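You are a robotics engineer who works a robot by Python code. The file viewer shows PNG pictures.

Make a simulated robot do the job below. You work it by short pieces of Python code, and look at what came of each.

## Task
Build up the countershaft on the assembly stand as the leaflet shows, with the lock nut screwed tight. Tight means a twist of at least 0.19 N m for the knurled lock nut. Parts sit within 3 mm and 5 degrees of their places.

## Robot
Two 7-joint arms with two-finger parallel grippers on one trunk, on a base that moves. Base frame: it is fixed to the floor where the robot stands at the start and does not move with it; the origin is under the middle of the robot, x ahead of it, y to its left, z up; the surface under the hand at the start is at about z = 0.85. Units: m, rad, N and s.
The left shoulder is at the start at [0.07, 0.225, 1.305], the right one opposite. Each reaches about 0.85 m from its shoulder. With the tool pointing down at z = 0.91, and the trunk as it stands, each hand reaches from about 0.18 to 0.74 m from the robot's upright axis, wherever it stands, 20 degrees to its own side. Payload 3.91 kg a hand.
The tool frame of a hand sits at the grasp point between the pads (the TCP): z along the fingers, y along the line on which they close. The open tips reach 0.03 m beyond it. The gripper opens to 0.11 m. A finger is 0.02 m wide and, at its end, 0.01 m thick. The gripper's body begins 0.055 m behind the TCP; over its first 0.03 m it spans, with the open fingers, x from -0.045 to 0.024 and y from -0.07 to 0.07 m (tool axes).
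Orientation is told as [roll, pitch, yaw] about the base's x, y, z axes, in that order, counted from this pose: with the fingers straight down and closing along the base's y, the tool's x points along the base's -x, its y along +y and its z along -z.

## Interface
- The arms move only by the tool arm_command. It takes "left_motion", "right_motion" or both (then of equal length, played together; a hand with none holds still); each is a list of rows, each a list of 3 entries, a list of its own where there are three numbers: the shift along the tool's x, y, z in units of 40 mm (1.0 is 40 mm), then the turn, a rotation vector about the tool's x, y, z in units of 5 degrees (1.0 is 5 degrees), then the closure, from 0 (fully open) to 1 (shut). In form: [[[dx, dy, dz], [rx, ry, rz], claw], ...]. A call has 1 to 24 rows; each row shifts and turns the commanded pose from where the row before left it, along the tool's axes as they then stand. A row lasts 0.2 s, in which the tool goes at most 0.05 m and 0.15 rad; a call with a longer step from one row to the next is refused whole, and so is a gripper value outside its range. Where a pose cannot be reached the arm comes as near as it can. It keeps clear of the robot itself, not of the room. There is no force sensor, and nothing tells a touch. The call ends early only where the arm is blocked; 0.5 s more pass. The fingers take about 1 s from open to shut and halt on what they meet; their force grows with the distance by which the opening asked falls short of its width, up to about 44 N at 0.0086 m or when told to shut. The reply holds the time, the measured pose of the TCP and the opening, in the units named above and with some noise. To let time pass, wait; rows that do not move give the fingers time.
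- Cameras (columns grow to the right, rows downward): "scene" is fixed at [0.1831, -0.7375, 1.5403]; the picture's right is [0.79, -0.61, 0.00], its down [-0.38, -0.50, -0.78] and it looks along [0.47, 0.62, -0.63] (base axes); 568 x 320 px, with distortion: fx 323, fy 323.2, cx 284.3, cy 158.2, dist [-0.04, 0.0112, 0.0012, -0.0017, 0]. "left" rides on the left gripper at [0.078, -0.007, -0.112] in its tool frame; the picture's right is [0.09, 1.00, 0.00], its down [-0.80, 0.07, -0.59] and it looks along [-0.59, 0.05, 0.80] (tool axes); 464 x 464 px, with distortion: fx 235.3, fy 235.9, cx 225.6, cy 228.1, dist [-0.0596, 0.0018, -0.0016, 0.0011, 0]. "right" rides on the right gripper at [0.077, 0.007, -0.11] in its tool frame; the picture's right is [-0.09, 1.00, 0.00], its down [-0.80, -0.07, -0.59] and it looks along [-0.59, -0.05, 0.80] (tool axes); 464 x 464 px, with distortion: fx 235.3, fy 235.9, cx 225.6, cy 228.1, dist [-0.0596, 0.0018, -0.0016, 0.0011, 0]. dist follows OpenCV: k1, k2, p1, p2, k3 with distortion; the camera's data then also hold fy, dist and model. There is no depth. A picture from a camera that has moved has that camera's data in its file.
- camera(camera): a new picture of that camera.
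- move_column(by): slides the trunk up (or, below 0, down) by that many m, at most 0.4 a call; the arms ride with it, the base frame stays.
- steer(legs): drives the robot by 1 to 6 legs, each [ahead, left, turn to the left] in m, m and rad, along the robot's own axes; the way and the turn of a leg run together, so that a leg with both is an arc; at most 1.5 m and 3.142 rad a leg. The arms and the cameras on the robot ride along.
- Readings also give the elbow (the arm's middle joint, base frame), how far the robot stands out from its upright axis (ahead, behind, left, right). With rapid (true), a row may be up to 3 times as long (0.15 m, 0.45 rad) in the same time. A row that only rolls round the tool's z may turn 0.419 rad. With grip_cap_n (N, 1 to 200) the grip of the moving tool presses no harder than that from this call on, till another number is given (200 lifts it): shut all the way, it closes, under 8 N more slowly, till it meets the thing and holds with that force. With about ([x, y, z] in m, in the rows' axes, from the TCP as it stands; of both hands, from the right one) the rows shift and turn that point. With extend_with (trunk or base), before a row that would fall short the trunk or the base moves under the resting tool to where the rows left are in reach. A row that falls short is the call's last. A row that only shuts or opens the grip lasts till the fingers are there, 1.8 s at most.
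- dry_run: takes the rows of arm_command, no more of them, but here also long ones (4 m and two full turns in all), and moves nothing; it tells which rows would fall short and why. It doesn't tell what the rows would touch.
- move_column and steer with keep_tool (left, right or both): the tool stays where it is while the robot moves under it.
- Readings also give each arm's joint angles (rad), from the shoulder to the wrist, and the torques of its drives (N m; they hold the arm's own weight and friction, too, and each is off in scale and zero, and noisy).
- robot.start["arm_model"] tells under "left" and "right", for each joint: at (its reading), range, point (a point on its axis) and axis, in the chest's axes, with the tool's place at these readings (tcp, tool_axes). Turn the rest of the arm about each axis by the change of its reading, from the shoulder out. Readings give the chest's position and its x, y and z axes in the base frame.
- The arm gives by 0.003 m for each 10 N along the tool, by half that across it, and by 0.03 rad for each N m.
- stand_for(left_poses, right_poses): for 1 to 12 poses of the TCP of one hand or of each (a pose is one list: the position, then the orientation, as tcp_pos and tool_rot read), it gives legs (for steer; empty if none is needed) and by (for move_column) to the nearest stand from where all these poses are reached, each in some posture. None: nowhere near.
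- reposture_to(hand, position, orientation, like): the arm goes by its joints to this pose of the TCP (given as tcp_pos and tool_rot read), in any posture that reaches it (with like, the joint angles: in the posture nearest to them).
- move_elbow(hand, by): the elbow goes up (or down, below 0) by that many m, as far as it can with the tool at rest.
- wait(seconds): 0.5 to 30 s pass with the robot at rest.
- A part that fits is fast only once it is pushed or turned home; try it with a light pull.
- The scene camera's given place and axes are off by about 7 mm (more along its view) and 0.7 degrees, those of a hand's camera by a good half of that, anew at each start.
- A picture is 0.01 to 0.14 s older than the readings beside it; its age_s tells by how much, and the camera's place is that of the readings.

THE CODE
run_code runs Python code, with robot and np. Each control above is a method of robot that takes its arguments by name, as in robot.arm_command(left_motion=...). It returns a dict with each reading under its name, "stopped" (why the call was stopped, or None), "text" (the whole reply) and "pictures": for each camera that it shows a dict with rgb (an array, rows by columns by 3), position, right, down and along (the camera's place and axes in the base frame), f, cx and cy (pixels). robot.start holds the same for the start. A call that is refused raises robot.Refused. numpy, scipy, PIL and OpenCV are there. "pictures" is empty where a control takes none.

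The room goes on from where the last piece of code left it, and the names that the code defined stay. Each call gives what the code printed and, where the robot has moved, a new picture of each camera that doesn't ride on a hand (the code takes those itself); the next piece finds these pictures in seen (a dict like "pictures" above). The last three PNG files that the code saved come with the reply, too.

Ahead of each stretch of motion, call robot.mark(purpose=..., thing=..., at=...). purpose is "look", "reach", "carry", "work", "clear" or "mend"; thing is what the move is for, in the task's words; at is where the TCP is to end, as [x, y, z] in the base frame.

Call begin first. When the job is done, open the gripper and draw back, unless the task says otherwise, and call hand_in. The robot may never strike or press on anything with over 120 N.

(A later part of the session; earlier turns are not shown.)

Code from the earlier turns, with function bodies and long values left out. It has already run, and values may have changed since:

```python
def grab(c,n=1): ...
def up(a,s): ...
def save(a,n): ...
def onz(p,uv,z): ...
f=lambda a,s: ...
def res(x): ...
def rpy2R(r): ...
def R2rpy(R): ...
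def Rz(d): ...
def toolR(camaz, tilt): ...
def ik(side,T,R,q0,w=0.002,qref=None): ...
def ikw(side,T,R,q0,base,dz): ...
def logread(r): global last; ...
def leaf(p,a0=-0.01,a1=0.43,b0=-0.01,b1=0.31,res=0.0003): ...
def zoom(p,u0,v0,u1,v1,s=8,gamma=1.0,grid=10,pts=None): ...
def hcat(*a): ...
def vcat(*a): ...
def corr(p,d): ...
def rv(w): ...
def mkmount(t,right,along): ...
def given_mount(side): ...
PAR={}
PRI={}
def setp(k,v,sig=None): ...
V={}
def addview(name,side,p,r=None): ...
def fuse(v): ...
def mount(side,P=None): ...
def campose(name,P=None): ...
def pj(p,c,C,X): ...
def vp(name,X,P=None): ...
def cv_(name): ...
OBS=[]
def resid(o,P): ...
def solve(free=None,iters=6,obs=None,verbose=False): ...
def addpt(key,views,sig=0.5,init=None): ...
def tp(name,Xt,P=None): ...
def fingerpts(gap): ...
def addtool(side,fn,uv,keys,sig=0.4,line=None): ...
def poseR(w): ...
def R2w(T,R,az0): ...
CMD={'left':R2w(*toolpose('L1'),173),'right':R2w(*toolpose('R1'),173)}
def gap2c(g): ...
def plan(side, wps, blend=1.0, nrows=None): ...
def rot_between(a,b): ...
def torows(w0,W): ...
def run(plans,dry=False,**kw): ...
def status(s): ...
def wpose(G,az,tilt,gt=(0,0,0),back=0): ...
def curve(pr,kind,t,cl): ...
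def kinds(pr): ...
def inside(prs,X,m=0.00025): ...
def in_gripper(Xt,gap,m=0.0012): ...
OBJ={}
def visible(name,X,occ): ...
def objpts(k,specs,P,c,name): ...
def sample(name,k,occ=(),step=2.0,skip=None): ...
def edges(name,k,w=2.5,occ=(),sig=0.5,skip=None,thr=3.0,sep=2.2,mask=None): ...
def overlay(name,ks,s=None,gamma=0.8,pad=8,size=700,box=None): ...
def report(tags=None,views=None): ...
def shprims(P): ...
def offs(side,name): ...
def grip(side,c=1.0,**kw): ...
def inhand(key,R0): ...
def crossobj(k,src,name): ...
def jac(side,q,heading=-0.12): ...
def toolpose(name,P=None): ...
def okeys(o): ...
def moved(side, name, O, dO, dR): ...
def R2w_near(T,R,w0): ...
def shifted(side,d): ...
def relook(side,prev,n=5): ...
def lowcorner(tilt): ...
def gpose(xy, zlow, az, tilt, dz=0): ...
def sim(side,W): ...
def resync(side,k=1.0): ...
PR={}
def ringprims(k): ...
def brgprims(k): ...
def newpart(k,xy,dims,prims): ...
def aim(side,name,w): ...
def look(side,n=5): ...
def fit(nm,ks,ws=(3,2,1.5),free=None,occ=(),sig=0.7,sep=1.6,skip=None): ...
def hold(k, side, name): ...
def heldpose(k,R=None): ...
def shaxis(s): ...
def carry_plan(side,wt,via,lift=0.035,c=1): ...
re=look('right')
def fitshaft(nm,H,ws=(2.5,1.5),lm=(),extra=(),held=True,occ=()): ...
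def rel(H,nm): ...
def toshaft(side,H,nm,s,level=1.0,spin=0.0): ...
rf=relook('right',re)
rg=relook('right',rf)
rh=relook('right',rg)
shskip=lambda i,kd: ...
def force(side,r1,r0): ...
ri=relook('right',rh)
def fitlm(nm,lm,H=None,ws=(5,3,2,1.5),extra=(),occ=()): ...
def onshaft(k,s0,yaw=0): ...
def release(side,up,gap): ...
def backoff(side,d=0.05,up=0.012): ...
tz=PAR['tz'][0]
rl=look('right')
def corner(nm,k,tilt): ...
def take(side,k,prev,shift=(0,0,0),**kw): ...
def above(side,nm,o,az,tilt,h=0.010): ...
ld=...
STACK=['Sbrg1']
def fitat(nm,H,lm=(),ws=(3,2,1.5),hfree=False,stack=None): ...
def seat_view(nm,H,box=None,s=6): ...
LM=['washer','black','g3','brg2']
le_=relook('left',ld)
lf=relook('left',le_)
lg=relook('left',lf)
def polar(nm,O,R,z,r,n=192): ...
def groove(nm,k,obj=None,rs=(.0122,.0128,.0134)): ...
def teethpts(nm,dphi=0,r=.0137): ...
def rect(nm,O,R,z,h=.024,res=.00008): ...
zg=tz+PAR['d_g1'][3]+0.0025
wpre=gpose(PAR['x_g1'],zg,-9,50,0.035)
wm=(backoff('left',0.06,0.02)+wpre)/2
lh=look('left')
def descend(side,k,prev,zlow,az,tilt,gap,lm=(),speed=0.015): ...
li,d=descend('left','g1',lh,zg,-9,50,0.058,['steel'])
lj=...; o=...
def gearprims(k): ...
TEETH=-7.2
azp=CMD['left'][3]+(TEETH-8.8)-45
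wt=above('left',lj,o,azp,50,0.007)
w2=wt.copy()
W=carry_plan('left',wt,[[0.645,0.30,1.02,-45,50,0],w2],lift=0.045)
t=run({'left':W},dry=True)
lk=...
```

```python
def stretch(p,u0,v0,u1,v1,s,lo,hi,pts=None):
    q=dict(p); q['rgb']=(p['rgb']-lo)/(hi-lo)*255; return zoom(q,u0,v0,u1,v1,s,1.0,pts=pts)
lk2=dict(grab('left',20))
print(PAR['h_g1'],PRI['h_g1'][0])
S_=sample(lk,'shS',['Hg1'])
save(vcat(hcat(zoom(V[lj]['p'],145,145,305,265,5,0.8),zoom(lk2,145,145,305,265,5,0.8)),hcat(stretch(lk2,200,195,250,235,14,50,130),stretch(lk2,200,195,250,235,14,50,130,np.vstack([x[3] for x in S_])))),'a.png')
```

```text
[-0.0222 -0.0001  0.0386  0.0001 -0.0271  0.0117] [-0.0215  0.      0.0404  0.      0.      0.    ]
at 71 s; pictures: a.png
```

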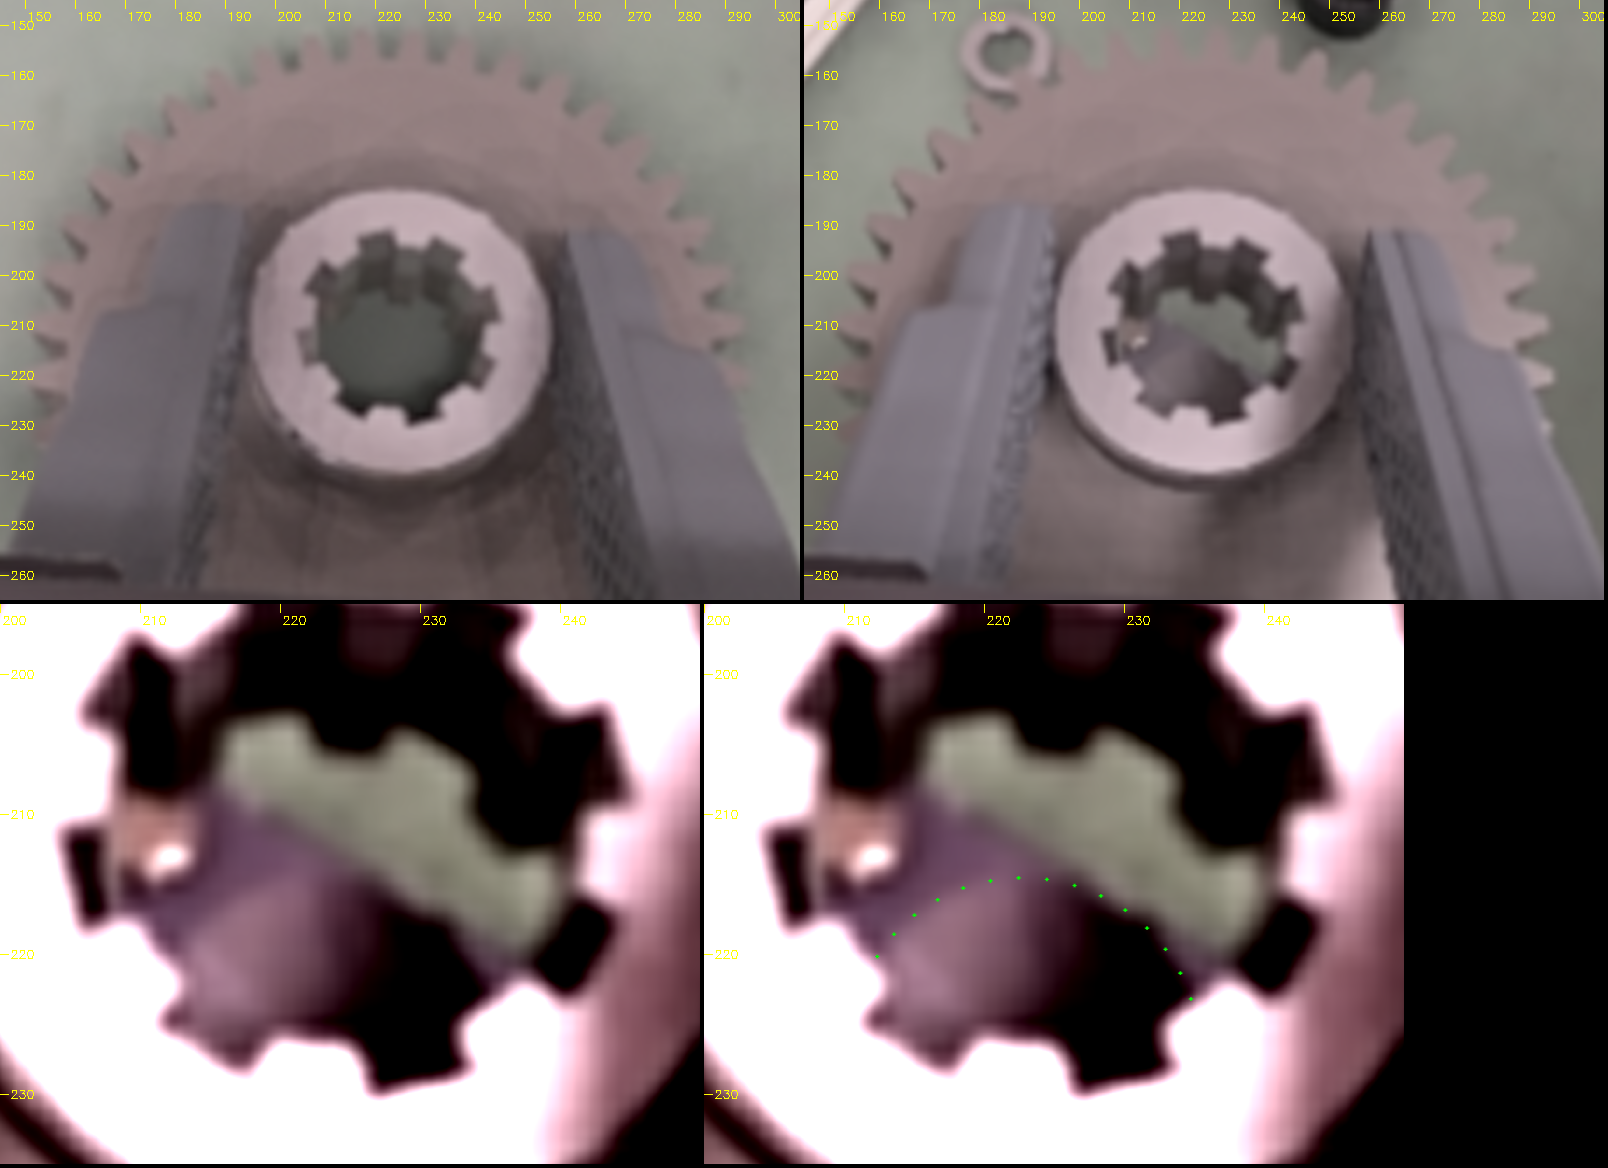

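```python
def hold(k,side,name):
    T,R=toolpose(name); O,Rp=OBJ[k]['pose'](PAR,name); o=R.T@(O-T); o[1]=0
    setp('h_'+k,np.r_[o,0,0,0],[.001,.0003,.001,.002,.003,.003]); OBJ['H'+k]=dict(pose=inhand('h_'+k,R.T@Rp),prims=PR[k],keys=['h_'+k,'d_'+k])
PRI['h_g1']=(PRI['h_g1'][0],np.array([.001,.0003,.001,.002,.003,.003])); PRI['d_g1'][0][0]=.0208
solve(free=['h_g1'],iters=3); print(PAR['h_g1']); fitat(lk,'Hg1',LM,ws=(2,1.5))
w=toshaft('left','Hg1',lk,PAR['sh'][10]+0.001,level=0.6)
r=run({'left':plan('left',[(w,1,0.004)])})
ll=relook('left',lk,12); fitat(ll,'Hg1',LM,ws=(3,2,1.5))
S_=sample(ll,'shS',['Hg1'])
save(hcat(seat_view(ll,'Hg1',box=(185,175,265,255),s=8),stretch(V[ll]['p'],200,190,250,235,14,40,140,np.vstack([x[3] for x in S_]))),'a.png')
```

```text
[-0.0222  0.0001  0.0396  0.0002 -0.0024  0.0006]
  L20 Hg1 81 mad 0.23 out 0.01;  L20 shS 12 mad 0.20 out 0.00;  L20 washer 11 mad 1.06 out 0.55;  L20 black 53 mad 0.09 out 0.04;  L20 g3 34 mad 0.21 out 0.00;  L20 brg2 37 mad 0.42 out 0.00;
Hg1 L20 height on shaft 213.1 off mm [ 1.94 -3.35] axis [0.004 0.002] shaft axis [0.002 0.003]
left t 71.7 cmd [  0.6155   0.0297   1.1097 -69.9204  50.0701   0.1096] err mm [ 3.5 -0.2  1.1] [ 1.8 -0.1  0.7] rot mrad [-1.  3.  2.] [2. 4. 4.] gap 0.0414 
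   q [0.77, 1.192, -0.789, 2.375, -0.895, -0.108, -1.71] tau [11.76, 2.12, 14.35, 0.85, 4.61, 0.51, 0.22] elb [0.4268, 0.4751, 1.226] chest z 1.3055
  L21 Hg1 81 mad 0.24 out 0.01;  L21 shS 21 mad 0.34 out 0.10;  L21 washer 13 mad 0.80 out 0.46;  L21 black 52 mad 0.14 out 0.06;  L21 g3 33 mad 0.22 out 0.00;  L21 brg2 39 mad 0.32 out 0.08;
Hg1 L21 height on shaft 208.5 off mm [0.78 1.9 ] axis [0.005 0.002] shaft axis [0.001 0.005]
at 72 s; pictures: scene, a.png
```

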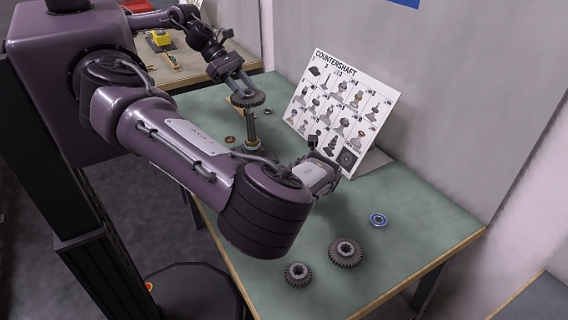

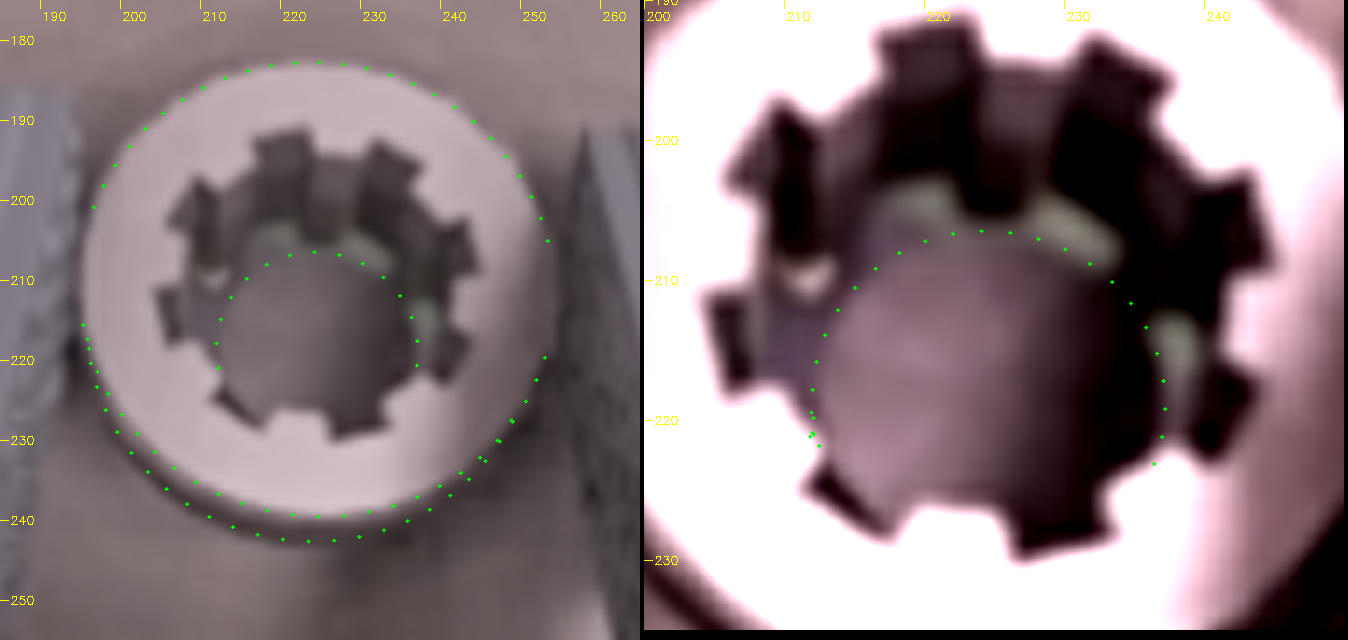

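```python
for nm in [ld,le_,lf,lg,lk,ll]: print(nm,np.round((toolpose(nm)[0]-V[nm]['cmd'][:3])*1e3,1))
def errv(nm): return toolpose(nm)[0]-V[nm]['cmd'][:3]
wa=toshaft('left','Hg1',ll,0.2072,level=0); wm=toshaft('left','Hg1',ll,0.199,level=0)
r0=last
r=run({'left':plan('left',[(wa,1,0.002),(wm,1,0.004)],blend=0.2)}); force('left',r,r0)
lm_=relook('left',ll,8); O,R,s,d=fitat(lm_,'Hg1',LM,ws=(3,2,1.5))
if s<0.202:
    r=run({'left':plan('left',[(toshaft('left','Hg1',lm_,0.190,level=0.5),1,0.008),(toshaft('left','Hg1',lm_,0.170,level=0.5),1,0.01)],blend=0.2)}); force('left',r,r0)
    ln_=relook('left',lm_,8); O,R,s,d=fitat(ln_,'Hg1',LM,ws=(3,2,1.5)); print(groove(ln_,'g1','Hg1'))
    save(hcat(seat_view(lm_,'Hg1',box=(185,175,265,255),s=9),seat_view(ln_,'Hg1',box=(185,165,265,255),s=9)),'a.png')
else: save(seat_view(lm_,'Hg1',box=(185,175,265,255),s=9),'a.png')
```

```text
L13 [1.6 0.1 0.8]
L14 [1.7 1.4 1.1]
L15 [2.4 1.4 1. ]
L16 [2.2 1.5 5.2]
L20 [ 2.  -1.7  2.5]
L21 [2.6 0.6 2.7]
left t 72.8 cmd [  0.6147   0.0278   1.1002 -69.9204  50.0701   0.1096] err mm [4.5 1.  0.4] [2.6 0.1 0.8] rot mrad [-1.  3.  4.] [2. 4. 1.] gap 0.0414 
   q [0.744, 1.19, -0.805, 2.368, -0.871, -0.127, -1.74] tau [11.96, 1.59, 14.52, 1.68, 4.51, 0.48, 0.3] elb [0.4224, 0.4737, 1.2255] chest z 1.3055
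force on hand (N) [ 1.4  0.2 -1.3]
  L22 Hg1 81 mad 0.24 out 0.01;  L22 shS 29 mad 0.28 out 0.03;  L22 washer 16 mad 0.93 out 0.31;  L22 black 54 mad 0.15 out 0.06;  L22 g3 34 mad 0.20 out 0.00;  L22 brg2 39 mad 0.40 out 0.03;
Hg1 L22 height on shaft 197.8 off mm [0.7  1.39] axis [0.005 0.001] shaft axis [0.001 0.003]
left t 74.2 cmd [  0.6139   0.0263   1.0724 -70.0558  50.1608   0.2865] err mm [2.4 1.2 1. ] [2.6 0.  0.8] rot mrad [-0.  5.  2.] [4. 7. 3.] gap 0.0414 
   q [0.675, 1.185, -0.848, 2.34, -0.798, -0.166, -1.833] tau [12.11, 2.56, 14.51, 2.72, 4.27, 0.67, 0.35] elb [0.4172, 0.474, 1.2171] chest z 1.3055
force on hand (N) [ 5.2 -4.5 -4.5]
  L23 Hg1 81 mad 0.27 out 0.02;  L23 shS 49 mad 0.14 out 0.04;  L23 washer 16 mad 0.98 out 0.44;  L23 black 59 mad 0.13 out 0.02;  L23 g3 37 mad 0.21 out 0.00;  L23 brg2 42 mad 0.39 out 0.05;
Hg1 L23 height on shaft 171.7 off mm [-0.4   0.26] axis [0.005 0.   ] shaft axis [-0.     0.003]
(np.float64(-7.041802140180479), np.float64(0.4846335851588465))
at 74 s; pictures: scene, a.png
```

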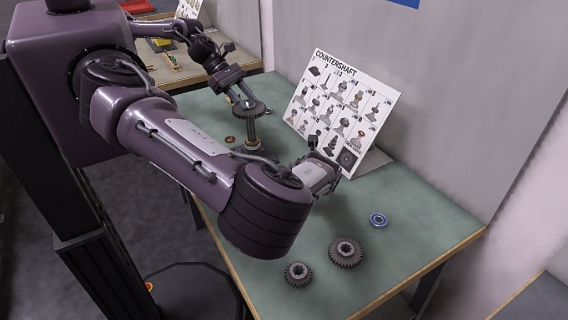

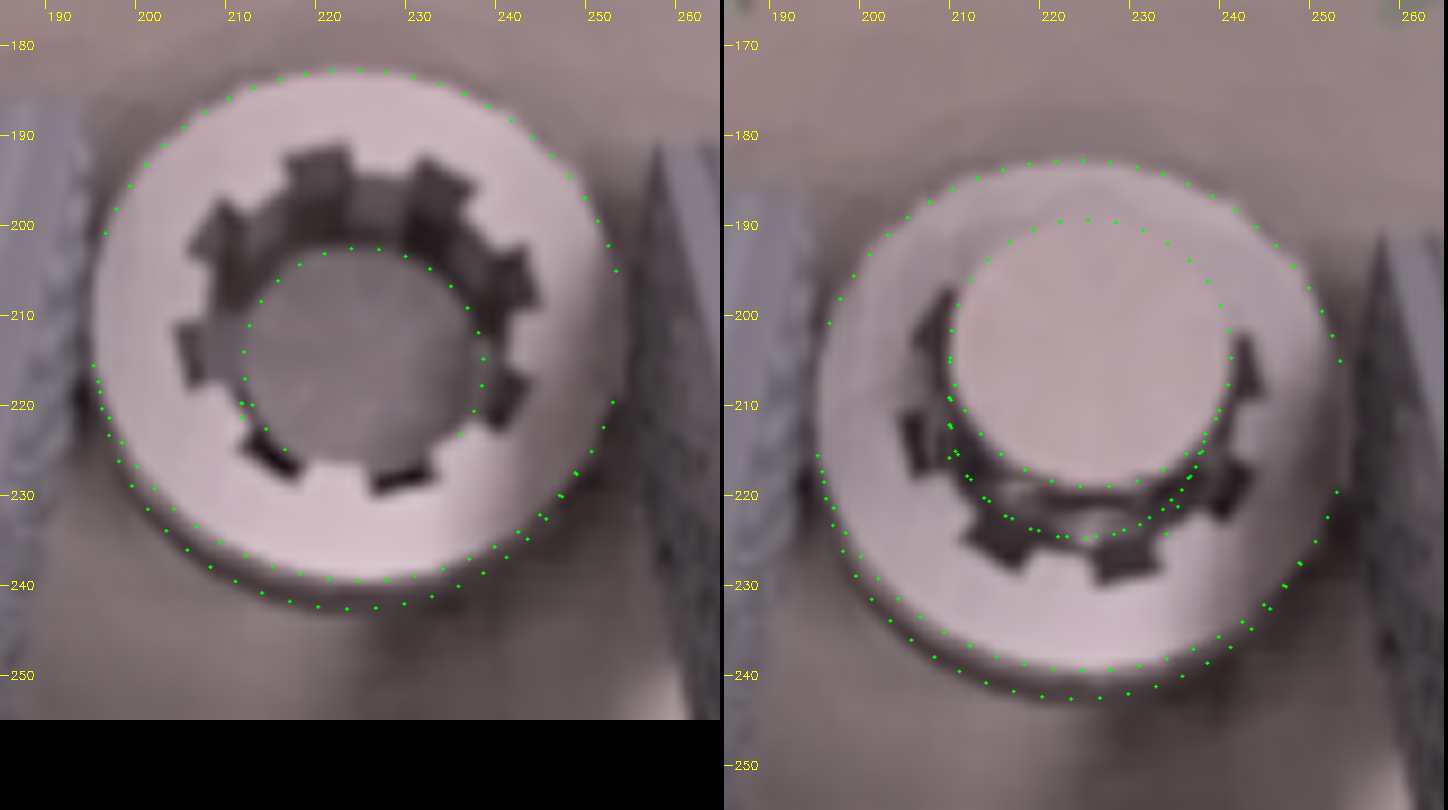

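```python
r0=last
r=run({'left':plan('left',[(toshaft('left','Hg1',ln_,0.168,level=0.5),1,0.003),(toshaft('left','Hg1',ln_,0.157,level=0.5),1,0.004)],blend=0.2)}); force('left',r,r0)
lo=relook('left',ln_,8); O,R,s,d=fitat(lo,'Hg1',LM,ws=(3,2,1.5))
if s<0.1595:
    r=run({'left':plan('left',[(toshaft('left','Hg1',lo,0.11,level=0.5),1,0.012)])}); force('left',r,r0)
    lp=relook('left',lo,8); O,R,s,d=fitat(lp,'Hg1',LM,ws=(4,3,2,1.5))
    save(hcat(seat_view(lo,'Hg1',box=(185,155,265,255),s=8),seat_view(lp,'Hg1',box=(165,105,285,255),s=6)),'a.png')
else: save(seat_view(lo,'Hg1',box=(185,155,265,255),s=9),'a.png')
```

```text
left t 75.6 cmd [  0.6141   0.0261   1.0577 -70.1916  50.2882   0.4638] err mm [1.5 1.8 1.1] [ 1.5 -0.  -0.6] rot mrad [3. 3. 3.] [4. 4. 2.] gap 0.0414 
   q [0.635, 1.185, -0.871, 2.327, -0.752, -0.187, -1.888] tau [11.16, 1.6, 13.83, 3.37, 4.22, 0.94, 0.32] elb [0.4147, 0.4755, 1.2111] chest z 1.3055
force on hand (N) [0.8 2.8 1.8]
  L24 Hg1 71 mad 0.34 out 0.06;  L24 shS 72 mad 0.18 out 0.08;  L24 washer 15 mad 0.83 out 0.40;  L24 black 63 mad 0.11 out 0.02;  L24 g3 38 mad 0.34 out 0.05;  L24 brg2 45 mad 0.42 out 0.07;
Hg1 L24 height on shaft 156.3 off mm [-0.49  0.38] axis [0.    0.001] shaft axis [-0.001  0.004]
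left t 77.0 cmd [  0.6147   0.0256   1.0113 -70.2067  50.3736   0.4835] err mm [ 2.8  0.1 -0.9] [ 2.4 -0.6 -1. ] rot mrad [4. 3. 3.] [6. 5. 2.] gap 0.0414 
   q [0.572, 1.162, -0.967, 2.253, -0.625, -0.213, -2.037] tau [10.96, 2.47, 13.5, 5.27, 3.89, 1.13, 0.29] elb [0.4088, 0.4723, 1.1982] chest z 1.3061
force on hand (N) [ 6.5 -2.6 -3. ]
  L25 Hg1 56 mad 0.52 out 0.14;  L25 shS 84 mad 0.39 out 0.10;  L25 washer 19 mad 0.92 out 0.37;  L25 black 67 mad 0.18 out 0.01;  L25 g3 39 mad 0.23 out 0.00;  L25 brg2 20 mad 0.37 out 0.10;
Hg1 L25 height on shaft 109.0 off mm [ 0.4  -0.24] axis [0.001 0.001] shaft axis [-0.003  0.006]
at 77 s; pictures: scene, a.png
```

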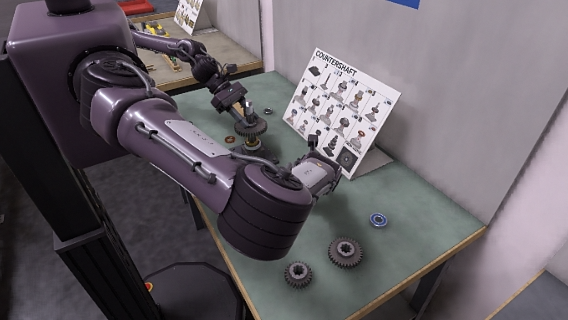

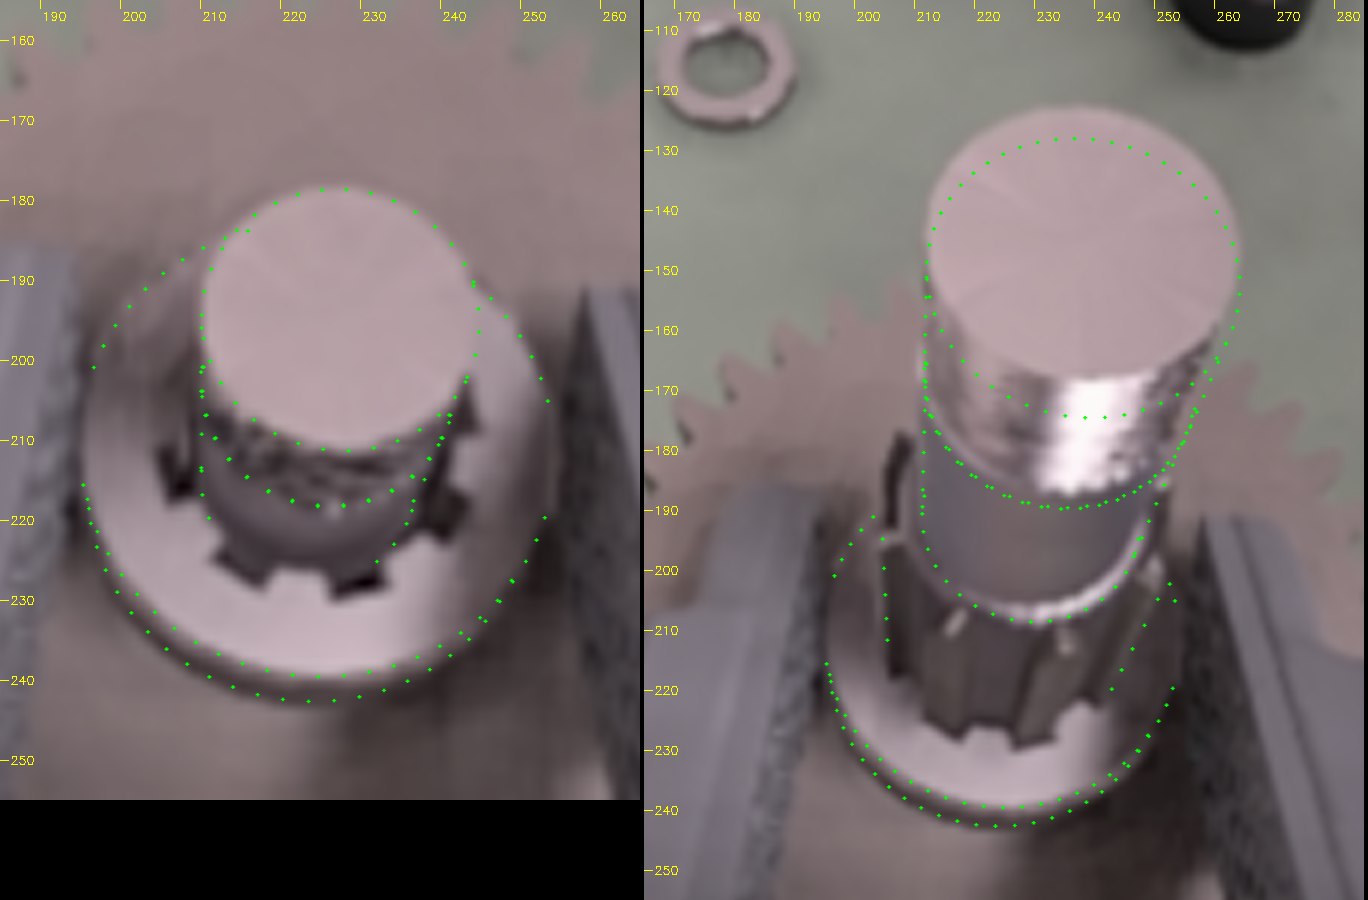

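```python
r0=last
r=run({'left':plan('left',[(shifted('left',[-0.0003,0.0007,-0.036]),1,0.012),(shifted('left',[-0.0003,0.0007,-0.0495]),1,0.005)],blend=0.5)}); force('left',r,r0)
lq=relook('left',lp,8); O,R,s,d=fitat(lq,'Hg1',LM,ws=(6,4,3,2,1.5))
ro=relook('right',rl)
save(hcat(seat_view(lq,'Hg1',box=(150,15,320,265),s=4),zoom(V[ro]['p'],0,0,150,120,6,0.7)),'a.png')
```

```text
left t 78.6 cmd [  0.6144   0.0263   0.9618 -70.2067  50.3736   0.4835] err mm [2.3 0.7 4. ] [2.  2.1 4. ] rot mrad [-2.  1.  4.] [-2.  2.  5.] gap 0.0414 
   q [0.49, 1.124, -1.025, 2.159, -0.515, -0.206, -2.182] tau [7.97, 3.04, 9.3, 3.42, 1.45, 0.7, 0.15] elb [0.4015, 0.4635, 1.1833] chest z 1.3053
force on hand (N) [1.8 0.8 9.3]
  L26 Hg1 56 mad 0.56 out 0.09;  L26 shS 175 mad 0.45 out 0.13;  L26 washer 45 mad 0.64 out 0.18;  L26 black 42 mad 0.55 out 0.29;  L26 g3 37 mad 0.67 out 0.24;
Hg1 L26 height on shaft 62.8 off mm [-1.08  0.84] axis [-0.001  0.008] shaft axis [-0.009  0.015]
at 79 s; pictures: scene, a.png
```

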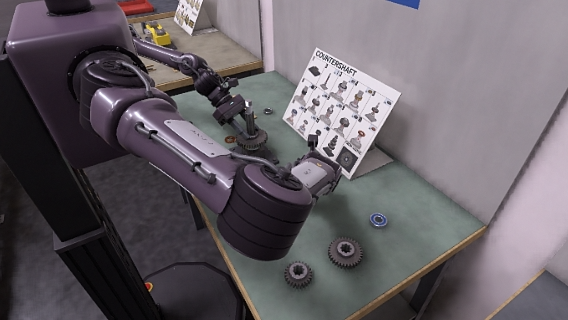

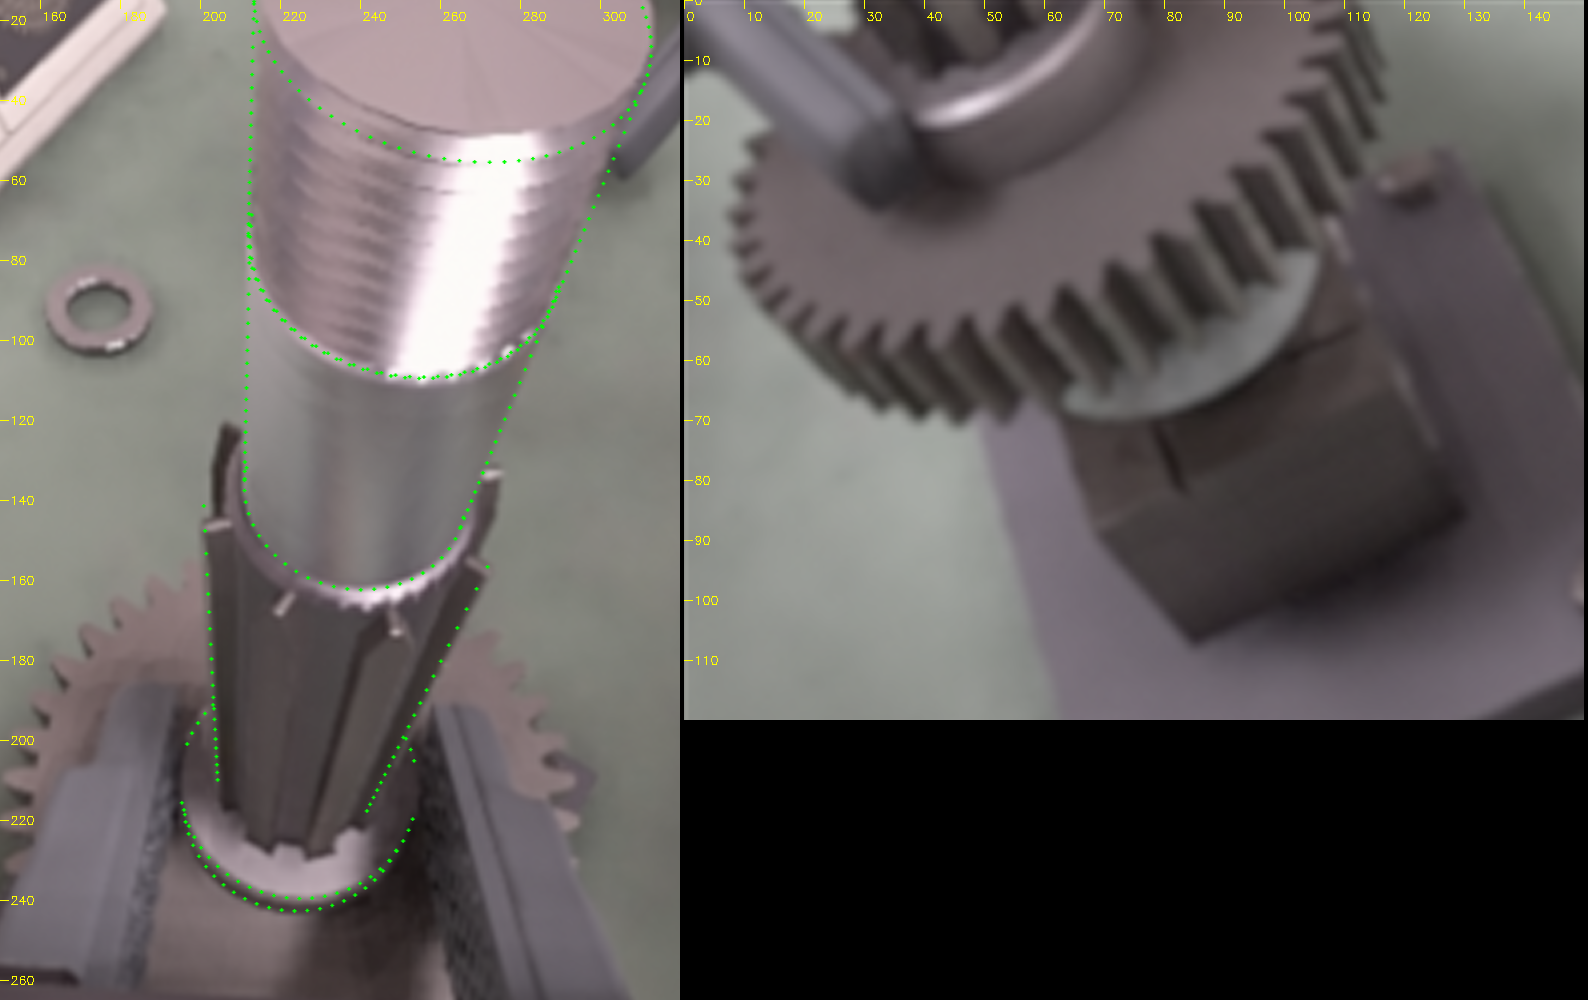

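```python
onshaft('g1',0.0628); STACK.append('Sg1'); PAR['shS'][:]=0
robot.mark(purpose='clear',thing='big gear',at=list(backoff('left')[:3]))
release('left',0.003,0.06)
wpre=gpose(PAR['x_steel'],tz+.002,-25,30,0.055)
wm=np.array([0.70,0.20,1.02,-45,40,0])
WL=plan('left',[(backoff('left',0.055,0.025),None,0.025),(wm,None,0.04),(wpre,gap2c(0.06),0.035)],blend=[1,2])
wr=aim('right',rl,gpose(PAR['x_black'],tz+.004,420,50)); WR=plan('right',[(wr,gap2c(0.055),0.015)],nrows=len(WL))
t=run({'left':WL,'right':WR},dry=True); print(t); print(np.array([x[:3]+poseR(x)@lowcorner(30) for x in WL]))
robot.mark(purpose='reach',thing='black sleeve',at=list(wr[:3]))
if t.startswith('every'):
    r=run({'left':WL,'right':WR}); lr=look('left'); rp=relook('right',rl)
    fit(lr,['steel'],ws=(5,3,1.5)); fit(rp,['black','washer'],ws=(5,3,1.5)); d=corner(rp,'black',50)
    save(hcat(up(V[lr]['img'][:280],2),up(V[rp]['img'][:280],2)),'a.png')
```

```text
left t 79.9 cmd [  0.6144   0.0263   0.9648 -70.2067  50.3736   0.4835] err mm [0.1 2.3 1.2] [ 1.8  1.7 -0.5] rot mrad [-3.  4.  3.] [-3.  6.  3.] gap 0.0604 
   q [0.489, 1.127, -1.025, 2.161, -0.515, -0.204, -2.18] tau [9.2, 3.25, 10.02, 3.41, 1.71, 0.54, 0.29] elb [0.405, 0.4676, 1.1811] chest z 1.3051
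every row is in reach
[[0.6167 0.0204 0.9433]
 [0.6094 0.0407 0.9531]
 [0.6111 0.0664 0.9631]
 [0.6307 0.0964 0.9707]
 [0.6556 0.1265 0.977 ]
 [0.6815 0.155  0.9808]
 [0.7098 0.1789 0.9781]
 [0.7391 0.1962 0.9681]
 [0.7672 0.2061 0.9523]
 [0.7942 0.2128 0.9344]
 [0.821  0.2193 0.9166]
 [0.8344 0.2226 0.9076]]
left t 82.7 cmd [  0.8282   0.2255   0.9383 -25.      30.       0.    ] err mm [3.3 2.2 0.4] [1.9 1.2 0.2] rot mrad [0. 3. 1.] [-3.  1.  1.] gap 0.0604 
   q [0.778, 0.97, -0.895, 1.504, -0.949, -0.382, -1.737] tau [14.42, 4.63, 11.99, 1.85, 1.26, 0.23, 0.33] elb [0.4596, 0.4313, 1.1839] chest z 1.3062
right t 82.7 cmd [  0.633   -0.2355   0.8808 419.8999  50.2961  -0.2306] err mm [ 0.9 -0.2  0.2] [ 2.5 -3.1 -0.7] rot mrad [-0.  2. -1.] [ 0. -1. -2.] gap 0.0549 
   q [1.084, 1.166, -1.833, 1.759, -0.204, 0.251, -2.243] tau [11.9, 4.42, 6.33, 2.77, 1.18, 0.45, -0.05] elb [0.3252, -0.5137, 1.2362] chest z 1.3062
  L27 steel 63 mad 0.10 out 0.00;
  R19 black 180 mad 0.35 out 0.03;  R19 washer 68 mad 0.64 out 0.31;
corner mm [-1.9 -1.2  3.5]
at 83 s; pictures: scene, a.png
```

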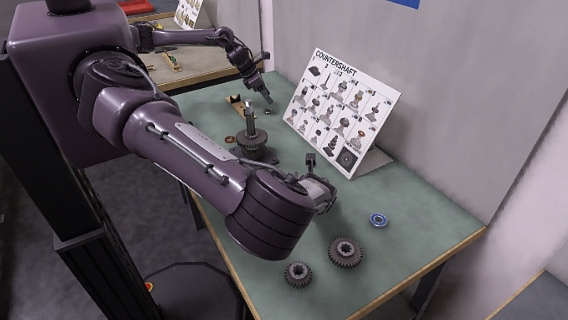

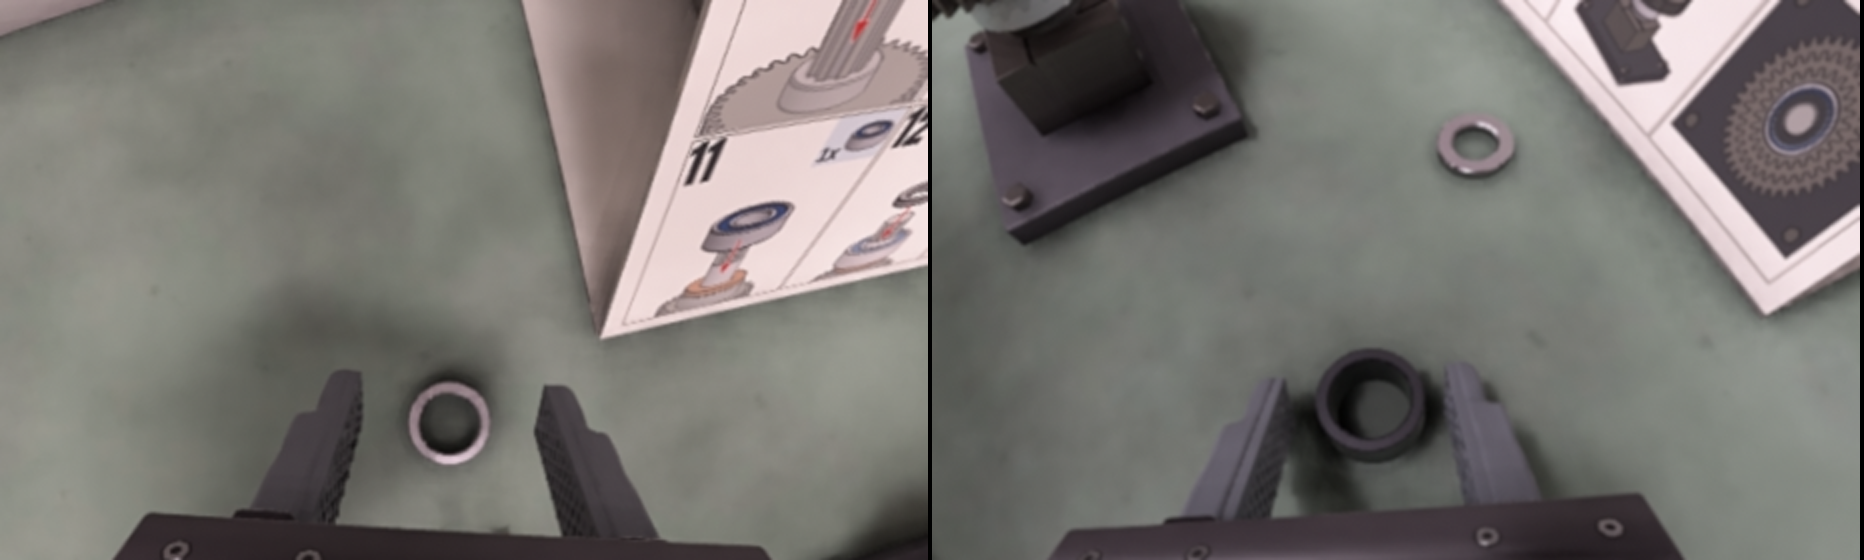

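```python
wv=[o['view'] for o in OBS if o['tag']=='washer']
PAR['d_washer'][:]=[.0165,.0102,.004]; PRI['d_washer']=(PAR['d_washer'].copy(),np.ones(3)*.002)
PAR['x_washer'][:]=onz(cv_(rp),f((1476-932,143),2),tz+.004)[:2]
OBS[:]=[o for o in OBS if o['tag'] not in('washer','pt_p_wash')]
for w_ in (2.5,1.5):
    for v in [rl,rp,'R1',ld,le_,lf,lg,lp,lq]: edges(v,'washer',w_,sig=0.7,sep=1.3)
    sd=solve(free=['x_washer','d_washer'],iters=3)
report(tags=['washer']); print(PAR['x_washer'],PAR['d_washer'])
fit(rp,['black','washer'],ws=(2,1.5)); d=corner(rp,'black',50); d[2]=0
rq,o=take('right','black',rp,-d*0.9)
wt=above('right',rq,o,425,50,0.008); w2=wt.copy(); w2[:3]+=[0.003,-0.075,0.014]
W=carry_plan('right',wt,[[0.635,-0.17,1.03,423,50,0],w2]); t=run({'right':W},dry=True); print(len(W),t)
print(np.array([(x[:3]+poseR(x)@o)-shaxis(PAR['sh'][10]) for x in W])[-8:])
if t.startswith('every') and abs(last['right_finger_gap']-0.037)<0.003:
    robot.mark(purpose='carry',thing='black sleeve',at=list(wpose(shaxis(0.087),425,50,o)[:3]))
    r=run({'right':W}); rr=look('right',8); LMR=['nut','copper']
    fitat(rr,'Hblack',LMR)
    save(hcat(up(V[rr]['img'][:280],2),seat_view(rr,'Hblack',box=(175,165,265,255),s=9)),'a.png')
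```

```text
R15 washer 75 mad 0.36 out 0.00;  R19 washer 103 mad 0.36 out 0.00;  R1 washer 19 mad 0.17 out 0.00;  L13 washer 17 mad 0.37 out 0.00;  L14 washer 28 mad 0.44 out 0.14;  L15 washer 62 mad 0.47 out 0.18;  L16 washer 67 mad 0.71 out 0.30;  L25 washer 50 mad 0.53 out 0.08;  L26 washer 62 mad 0.36 out 0.06;
[ 0.7503 -0.1408] [0.0168 0.01   0.003 ]
  R19 black 181 mad 0.35 out 0.03;  R19 washer 96 mad 0.29 out 0.02;
corner mm [-1.9 -1.2  3.6]
right t 84.0 cmd [  0.6347  -0.2344   0.8808 419.8999  50.2961  -0.2306] err mm [ 0.9  0.9 -0.1] [ 0.6 -2.7  0. ] rot mrad [ 0.  6. -1.] [ 0.  4. -3.] gap 0.0369 
   q [1.086, 1.159, -1.831, 1.756, -0.211, 0.248, -2.238] tau [12.42, 4.53, 6.68, 3.01, 1.4, 0.52, -0.06] elb [0.3289, -0.5165, 1.2373] chest z 1.3062
  R20 Hblack 161 mad 0.35 out 0.03;
in hand [-0.0118 -0.0001  0.0316] axis [0.0014 0.0045 1.    ]
13 every row is in reach
[[ 0.0169 -0.1541 -0.0591]
 [ 0.013  -0.1297 -0.0319]
 [ 0.0084 -0.1036 -0.0076]
 [ 0.0046 -0.0761  0.0108]
 [ 0.002  -0.0477  0.0203]
 [ 0.0007 -0.02    0.0205]
 [-0.0001  0.0002  0.0149]
 [-0.0001  0.0003  0.008 ]]
right t 87.1 cmd [  0.6156  -0.0027   1.1062 425.      50.       0.    ] err mm [-1.   0.3  1.4] [-1.5 -3.  -0.7] rot mrad [ 1. -1. -2.] [ 1. -2. -0.] gap 0.0369 
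   q [1.491, 0.803, -1.587, 2.211, -0.667, -0.178, -1.543] tau [13.75, -0.19, 7.84, 0.74, 1.85, -0.03, -0.1] elb [0.4376, -0.4579, 1.2863] chest z 1.3056
  R21 Hblack 166 mad 0.31 out 0.07;  R21 shS 32 mad 0.26 out 0.03;  R21 nut 41 mad 0.23 out 0.00;  R21 copper 16 mad 0.17 out 0.00;  R21 Sg1 15 mad 0.21 out 0.13;
Hblack R21 height on shaft 217.1 off mm [-1.41 -1.35] axis [-0.005  0.014] shaft axis [-0.004 -0.002]
at 87 s; pictures: scene, a.png
```

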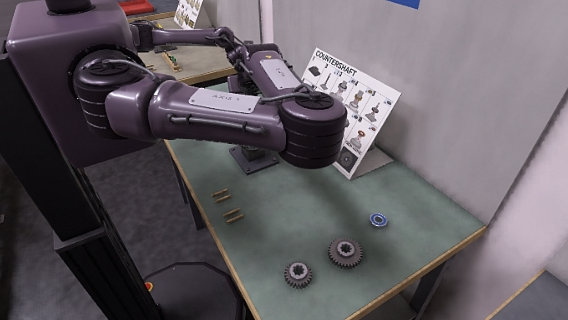

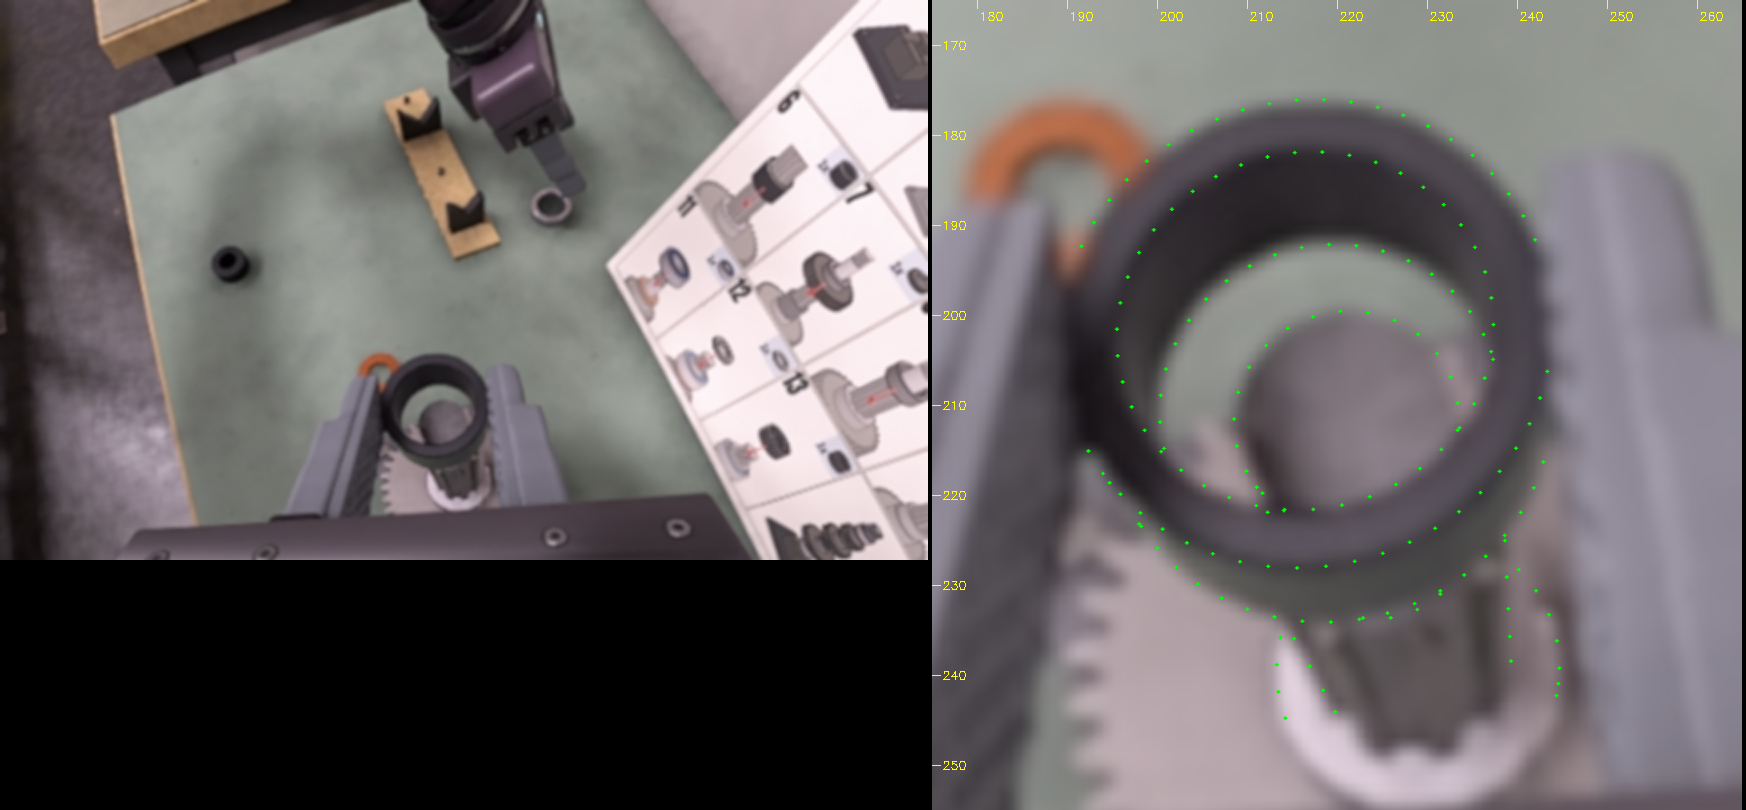

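```python
for nm in [re,rf,rg,rh,ri,rr]: print(nm,np.round(errv(nm)*1e3,1))
ED={'right':np.mean([errv(n) for n in (rf,rg,rh)],0),'left':np.mean([errv(n) for n in (le_,lf,ln_,lo)],0)}; print(ED)
def tos(side,H,nm,s,level=0.5,spin=0,mix=1.0):
    w=toshaft(side,H,nm,s,level,spin); w[:3]+=mix*(errv(nm)-ED[side]); return w
r=run({'right':plan('right',[(tos('right','Hblack',rr,0.206,mix=0.7),1,0.01),(tos('right','Hblack',rr,0.1715,mix=0.85),1,0.012)])})
rs=relook('right',rr,8); O,R,s,d=fitat(rs,'Hblack',LMR,ws=(4,3,2,1.5)); print(errv(rs))
save(seat_view(rs,'Hblack',box=(175,165,265,255),s=9),'a.png')
```

```text
R8 [ 0.4 -0.2 -0.8]
R9 [ 2.1 -0.5  2.4]
R10 [ 1.2 -1.2  2.8]
R11 [ 1.6 -0.3  1.5]
R12 [ 2.3 -0.3  1.6]
R21 [-2.1 -2.   1.8]
{'right': array([ 0.0016, -0.0007,  0.0022]), 'left': array([0.0023, 0.0017, 0.002 ])}
right t 88.7 cmd [  0.614   -0.0026   1.0601 424.7533  50.4109   0.3237] err mm [ 3.   1.1 -0.7] [ 2.6 -2.3 -0.8] rot mrad [ 0.  4. -2.] [ 5.  0. -3.] gap 0.0369 
   q [1.381, 0.796, -1.651, 2.161, -0.557, -0.222, -1.682] tau [14.41, -0.08, 8.22, 2.11, 1.65, 0.14, -0.02] elb [0.435, -0.4562, 1.2634] chest z 1.3056
  R22 Hblack 127 mad 0.46 out 0.12;  R22 shS 74 mad 0.30 out 0.05;  R22 nut 47 mad 0.19 out 0.00;  R22 copper 21 mad 0.22 out 0.00;  R22 Sg1 15 mad 0.19 out 0.00;
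Hblack R22 height on shaft 169.2 off mm [0.4  0.82] axis [-0.     0.002] shaft axis [-0.002 -0.003]
[ 0.0019 -0.0006 -0.    ]
at 89 s; pictures: scene, a.png
```

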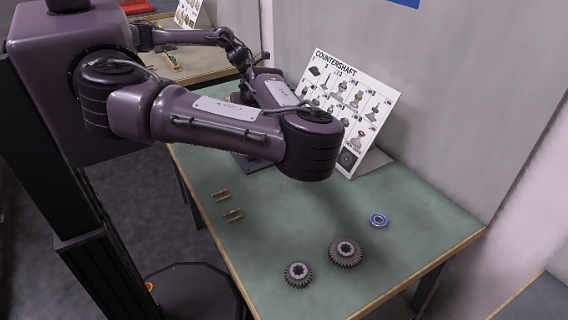

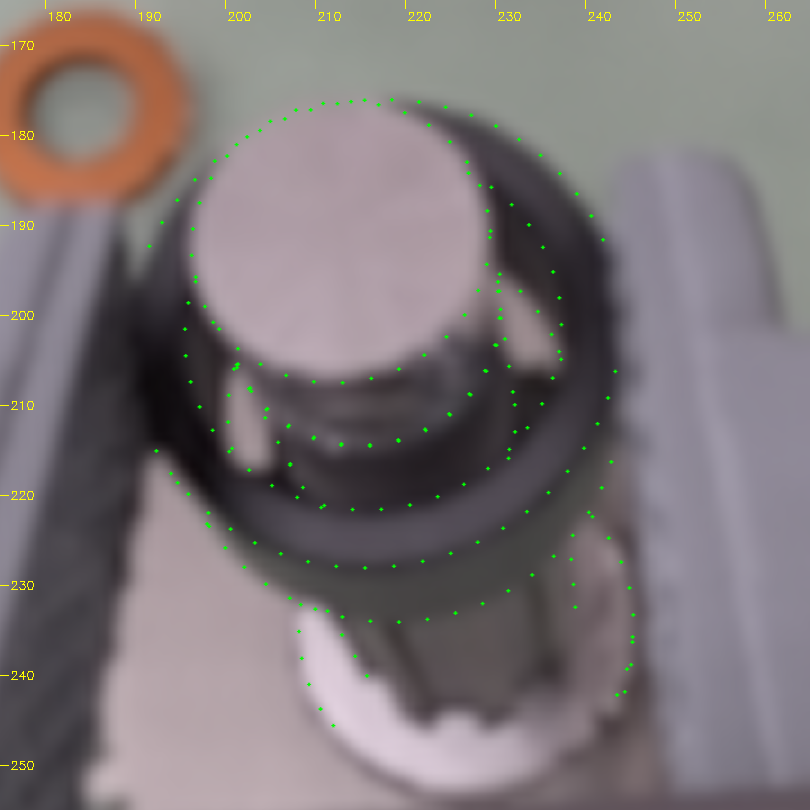

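```python
r0=last
r=run({'right':plan('right',[(toshaft('right','Hblack',rs,0.1678,level=0),1,0.002),(toshaft('right','Hblack',rs,0.158,level=0.5),1,0.004)],blend=0.2)}); force('right',r,r0)
rt=relook('right',rs,8); O,R,s,d=fitat(rt,'Hblack',LMR,ws=(4,3,2,1.5))
if s<0.1615:
    w1=toshaft('right','Hblack',rt,0.097,level=0.5); w2=toshaft('right','Hblack',rt,0.0835,level=0.5)
    r=run({'right':plan('right',[(w1,1,0.014),(w2,1,0.005)],blend=0.5)}); force('right',r,r0)
    ru=relook('right',rt,8); O,R,s,d=fitat(ru,'Hblack',LMR,ws=(6,4,3,2,1.5))
    save(hcat(seat_view(rt,'Hblack',box=(175,155,265,255),s=7),seat_view(ru,'Hblack',box=(125,15,285,260),s=4)),'a.png')
else: save(seat_view(rt,'Hblack',box=(175,155,265,255),s=7),'a.png')
```

```text
right t 90.0 cmd [  0.6136  -0.0035   1.0488 424.7365  50.5529   0.3458] err mm [2.5 2.5 2.9] [ 2.5 -1.4 -0.2] rot mrad [-2.  5.  0.] [ 0.  4. -3.] gap 0.0369 
   q [1.36, 0.794, -1.665, 2.149, -0.536, -0.229, -1.714] tau [13.69, 0.05, 7.69, 2.02, 1.93, 0.1, -0.11] elb [0.4322, -0.4559, 1.2596] chest z 1.3056
force on hand (N) [-0.2 -0.5  1.5]
  R23 Hblack 98 mad 0.51 out 0.14;  R23 shS 88 mad 0.48 out 0.12;  R23 nut 48 mad 0.19 out 0.00;  R23 copper 25 mad 0.41 out 0.00;  R23 Sg1 12 mad 0.23 out 0.00;
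Hblack R23 height on shaft 158.8 off mm [0.18 0.25] axis [0.    0.003] shaft axis [0.002 0.003]
right t 92.1 cmd [  0.6133  -0.004    0.9736 424.6766  50.5227   0.4231] err mm [2.6 1.6 7.2] [ 0.1 -3.3  5.9] rot mrad [ 7. -8. -0.] [ 8. -9. -1.] gap 0.0369 
   q [1.232, 0.764, -1.772, 2.039, -0.351, -0.243, -1.909] tau [8.02, 0.93, 0.79, 0.83, -0.94, -0.19, -0.01] elb [0.437, -0.449, 1.2271] chest z 1.3045
force on hand (N) [ 3.8  0.6 14.5]
  R24 Hblack 87 mad 0.43 out 0.06;  R24 shS 171 mad 0.32 out 0.08;  R24 nut 53 mad 0.15 out 0.00;  R24 copper 24 mad 0.28 out 0.00;  R24 Sg1 48 mad 0.43 out 0.19;
Hblack R24 height on shaft 90.8 off mm [-0.3  -0.25] axis [-0.011 -0.005] shaft axis [0.003 0.002]
at 92 s; pictures: scene, a.png
```

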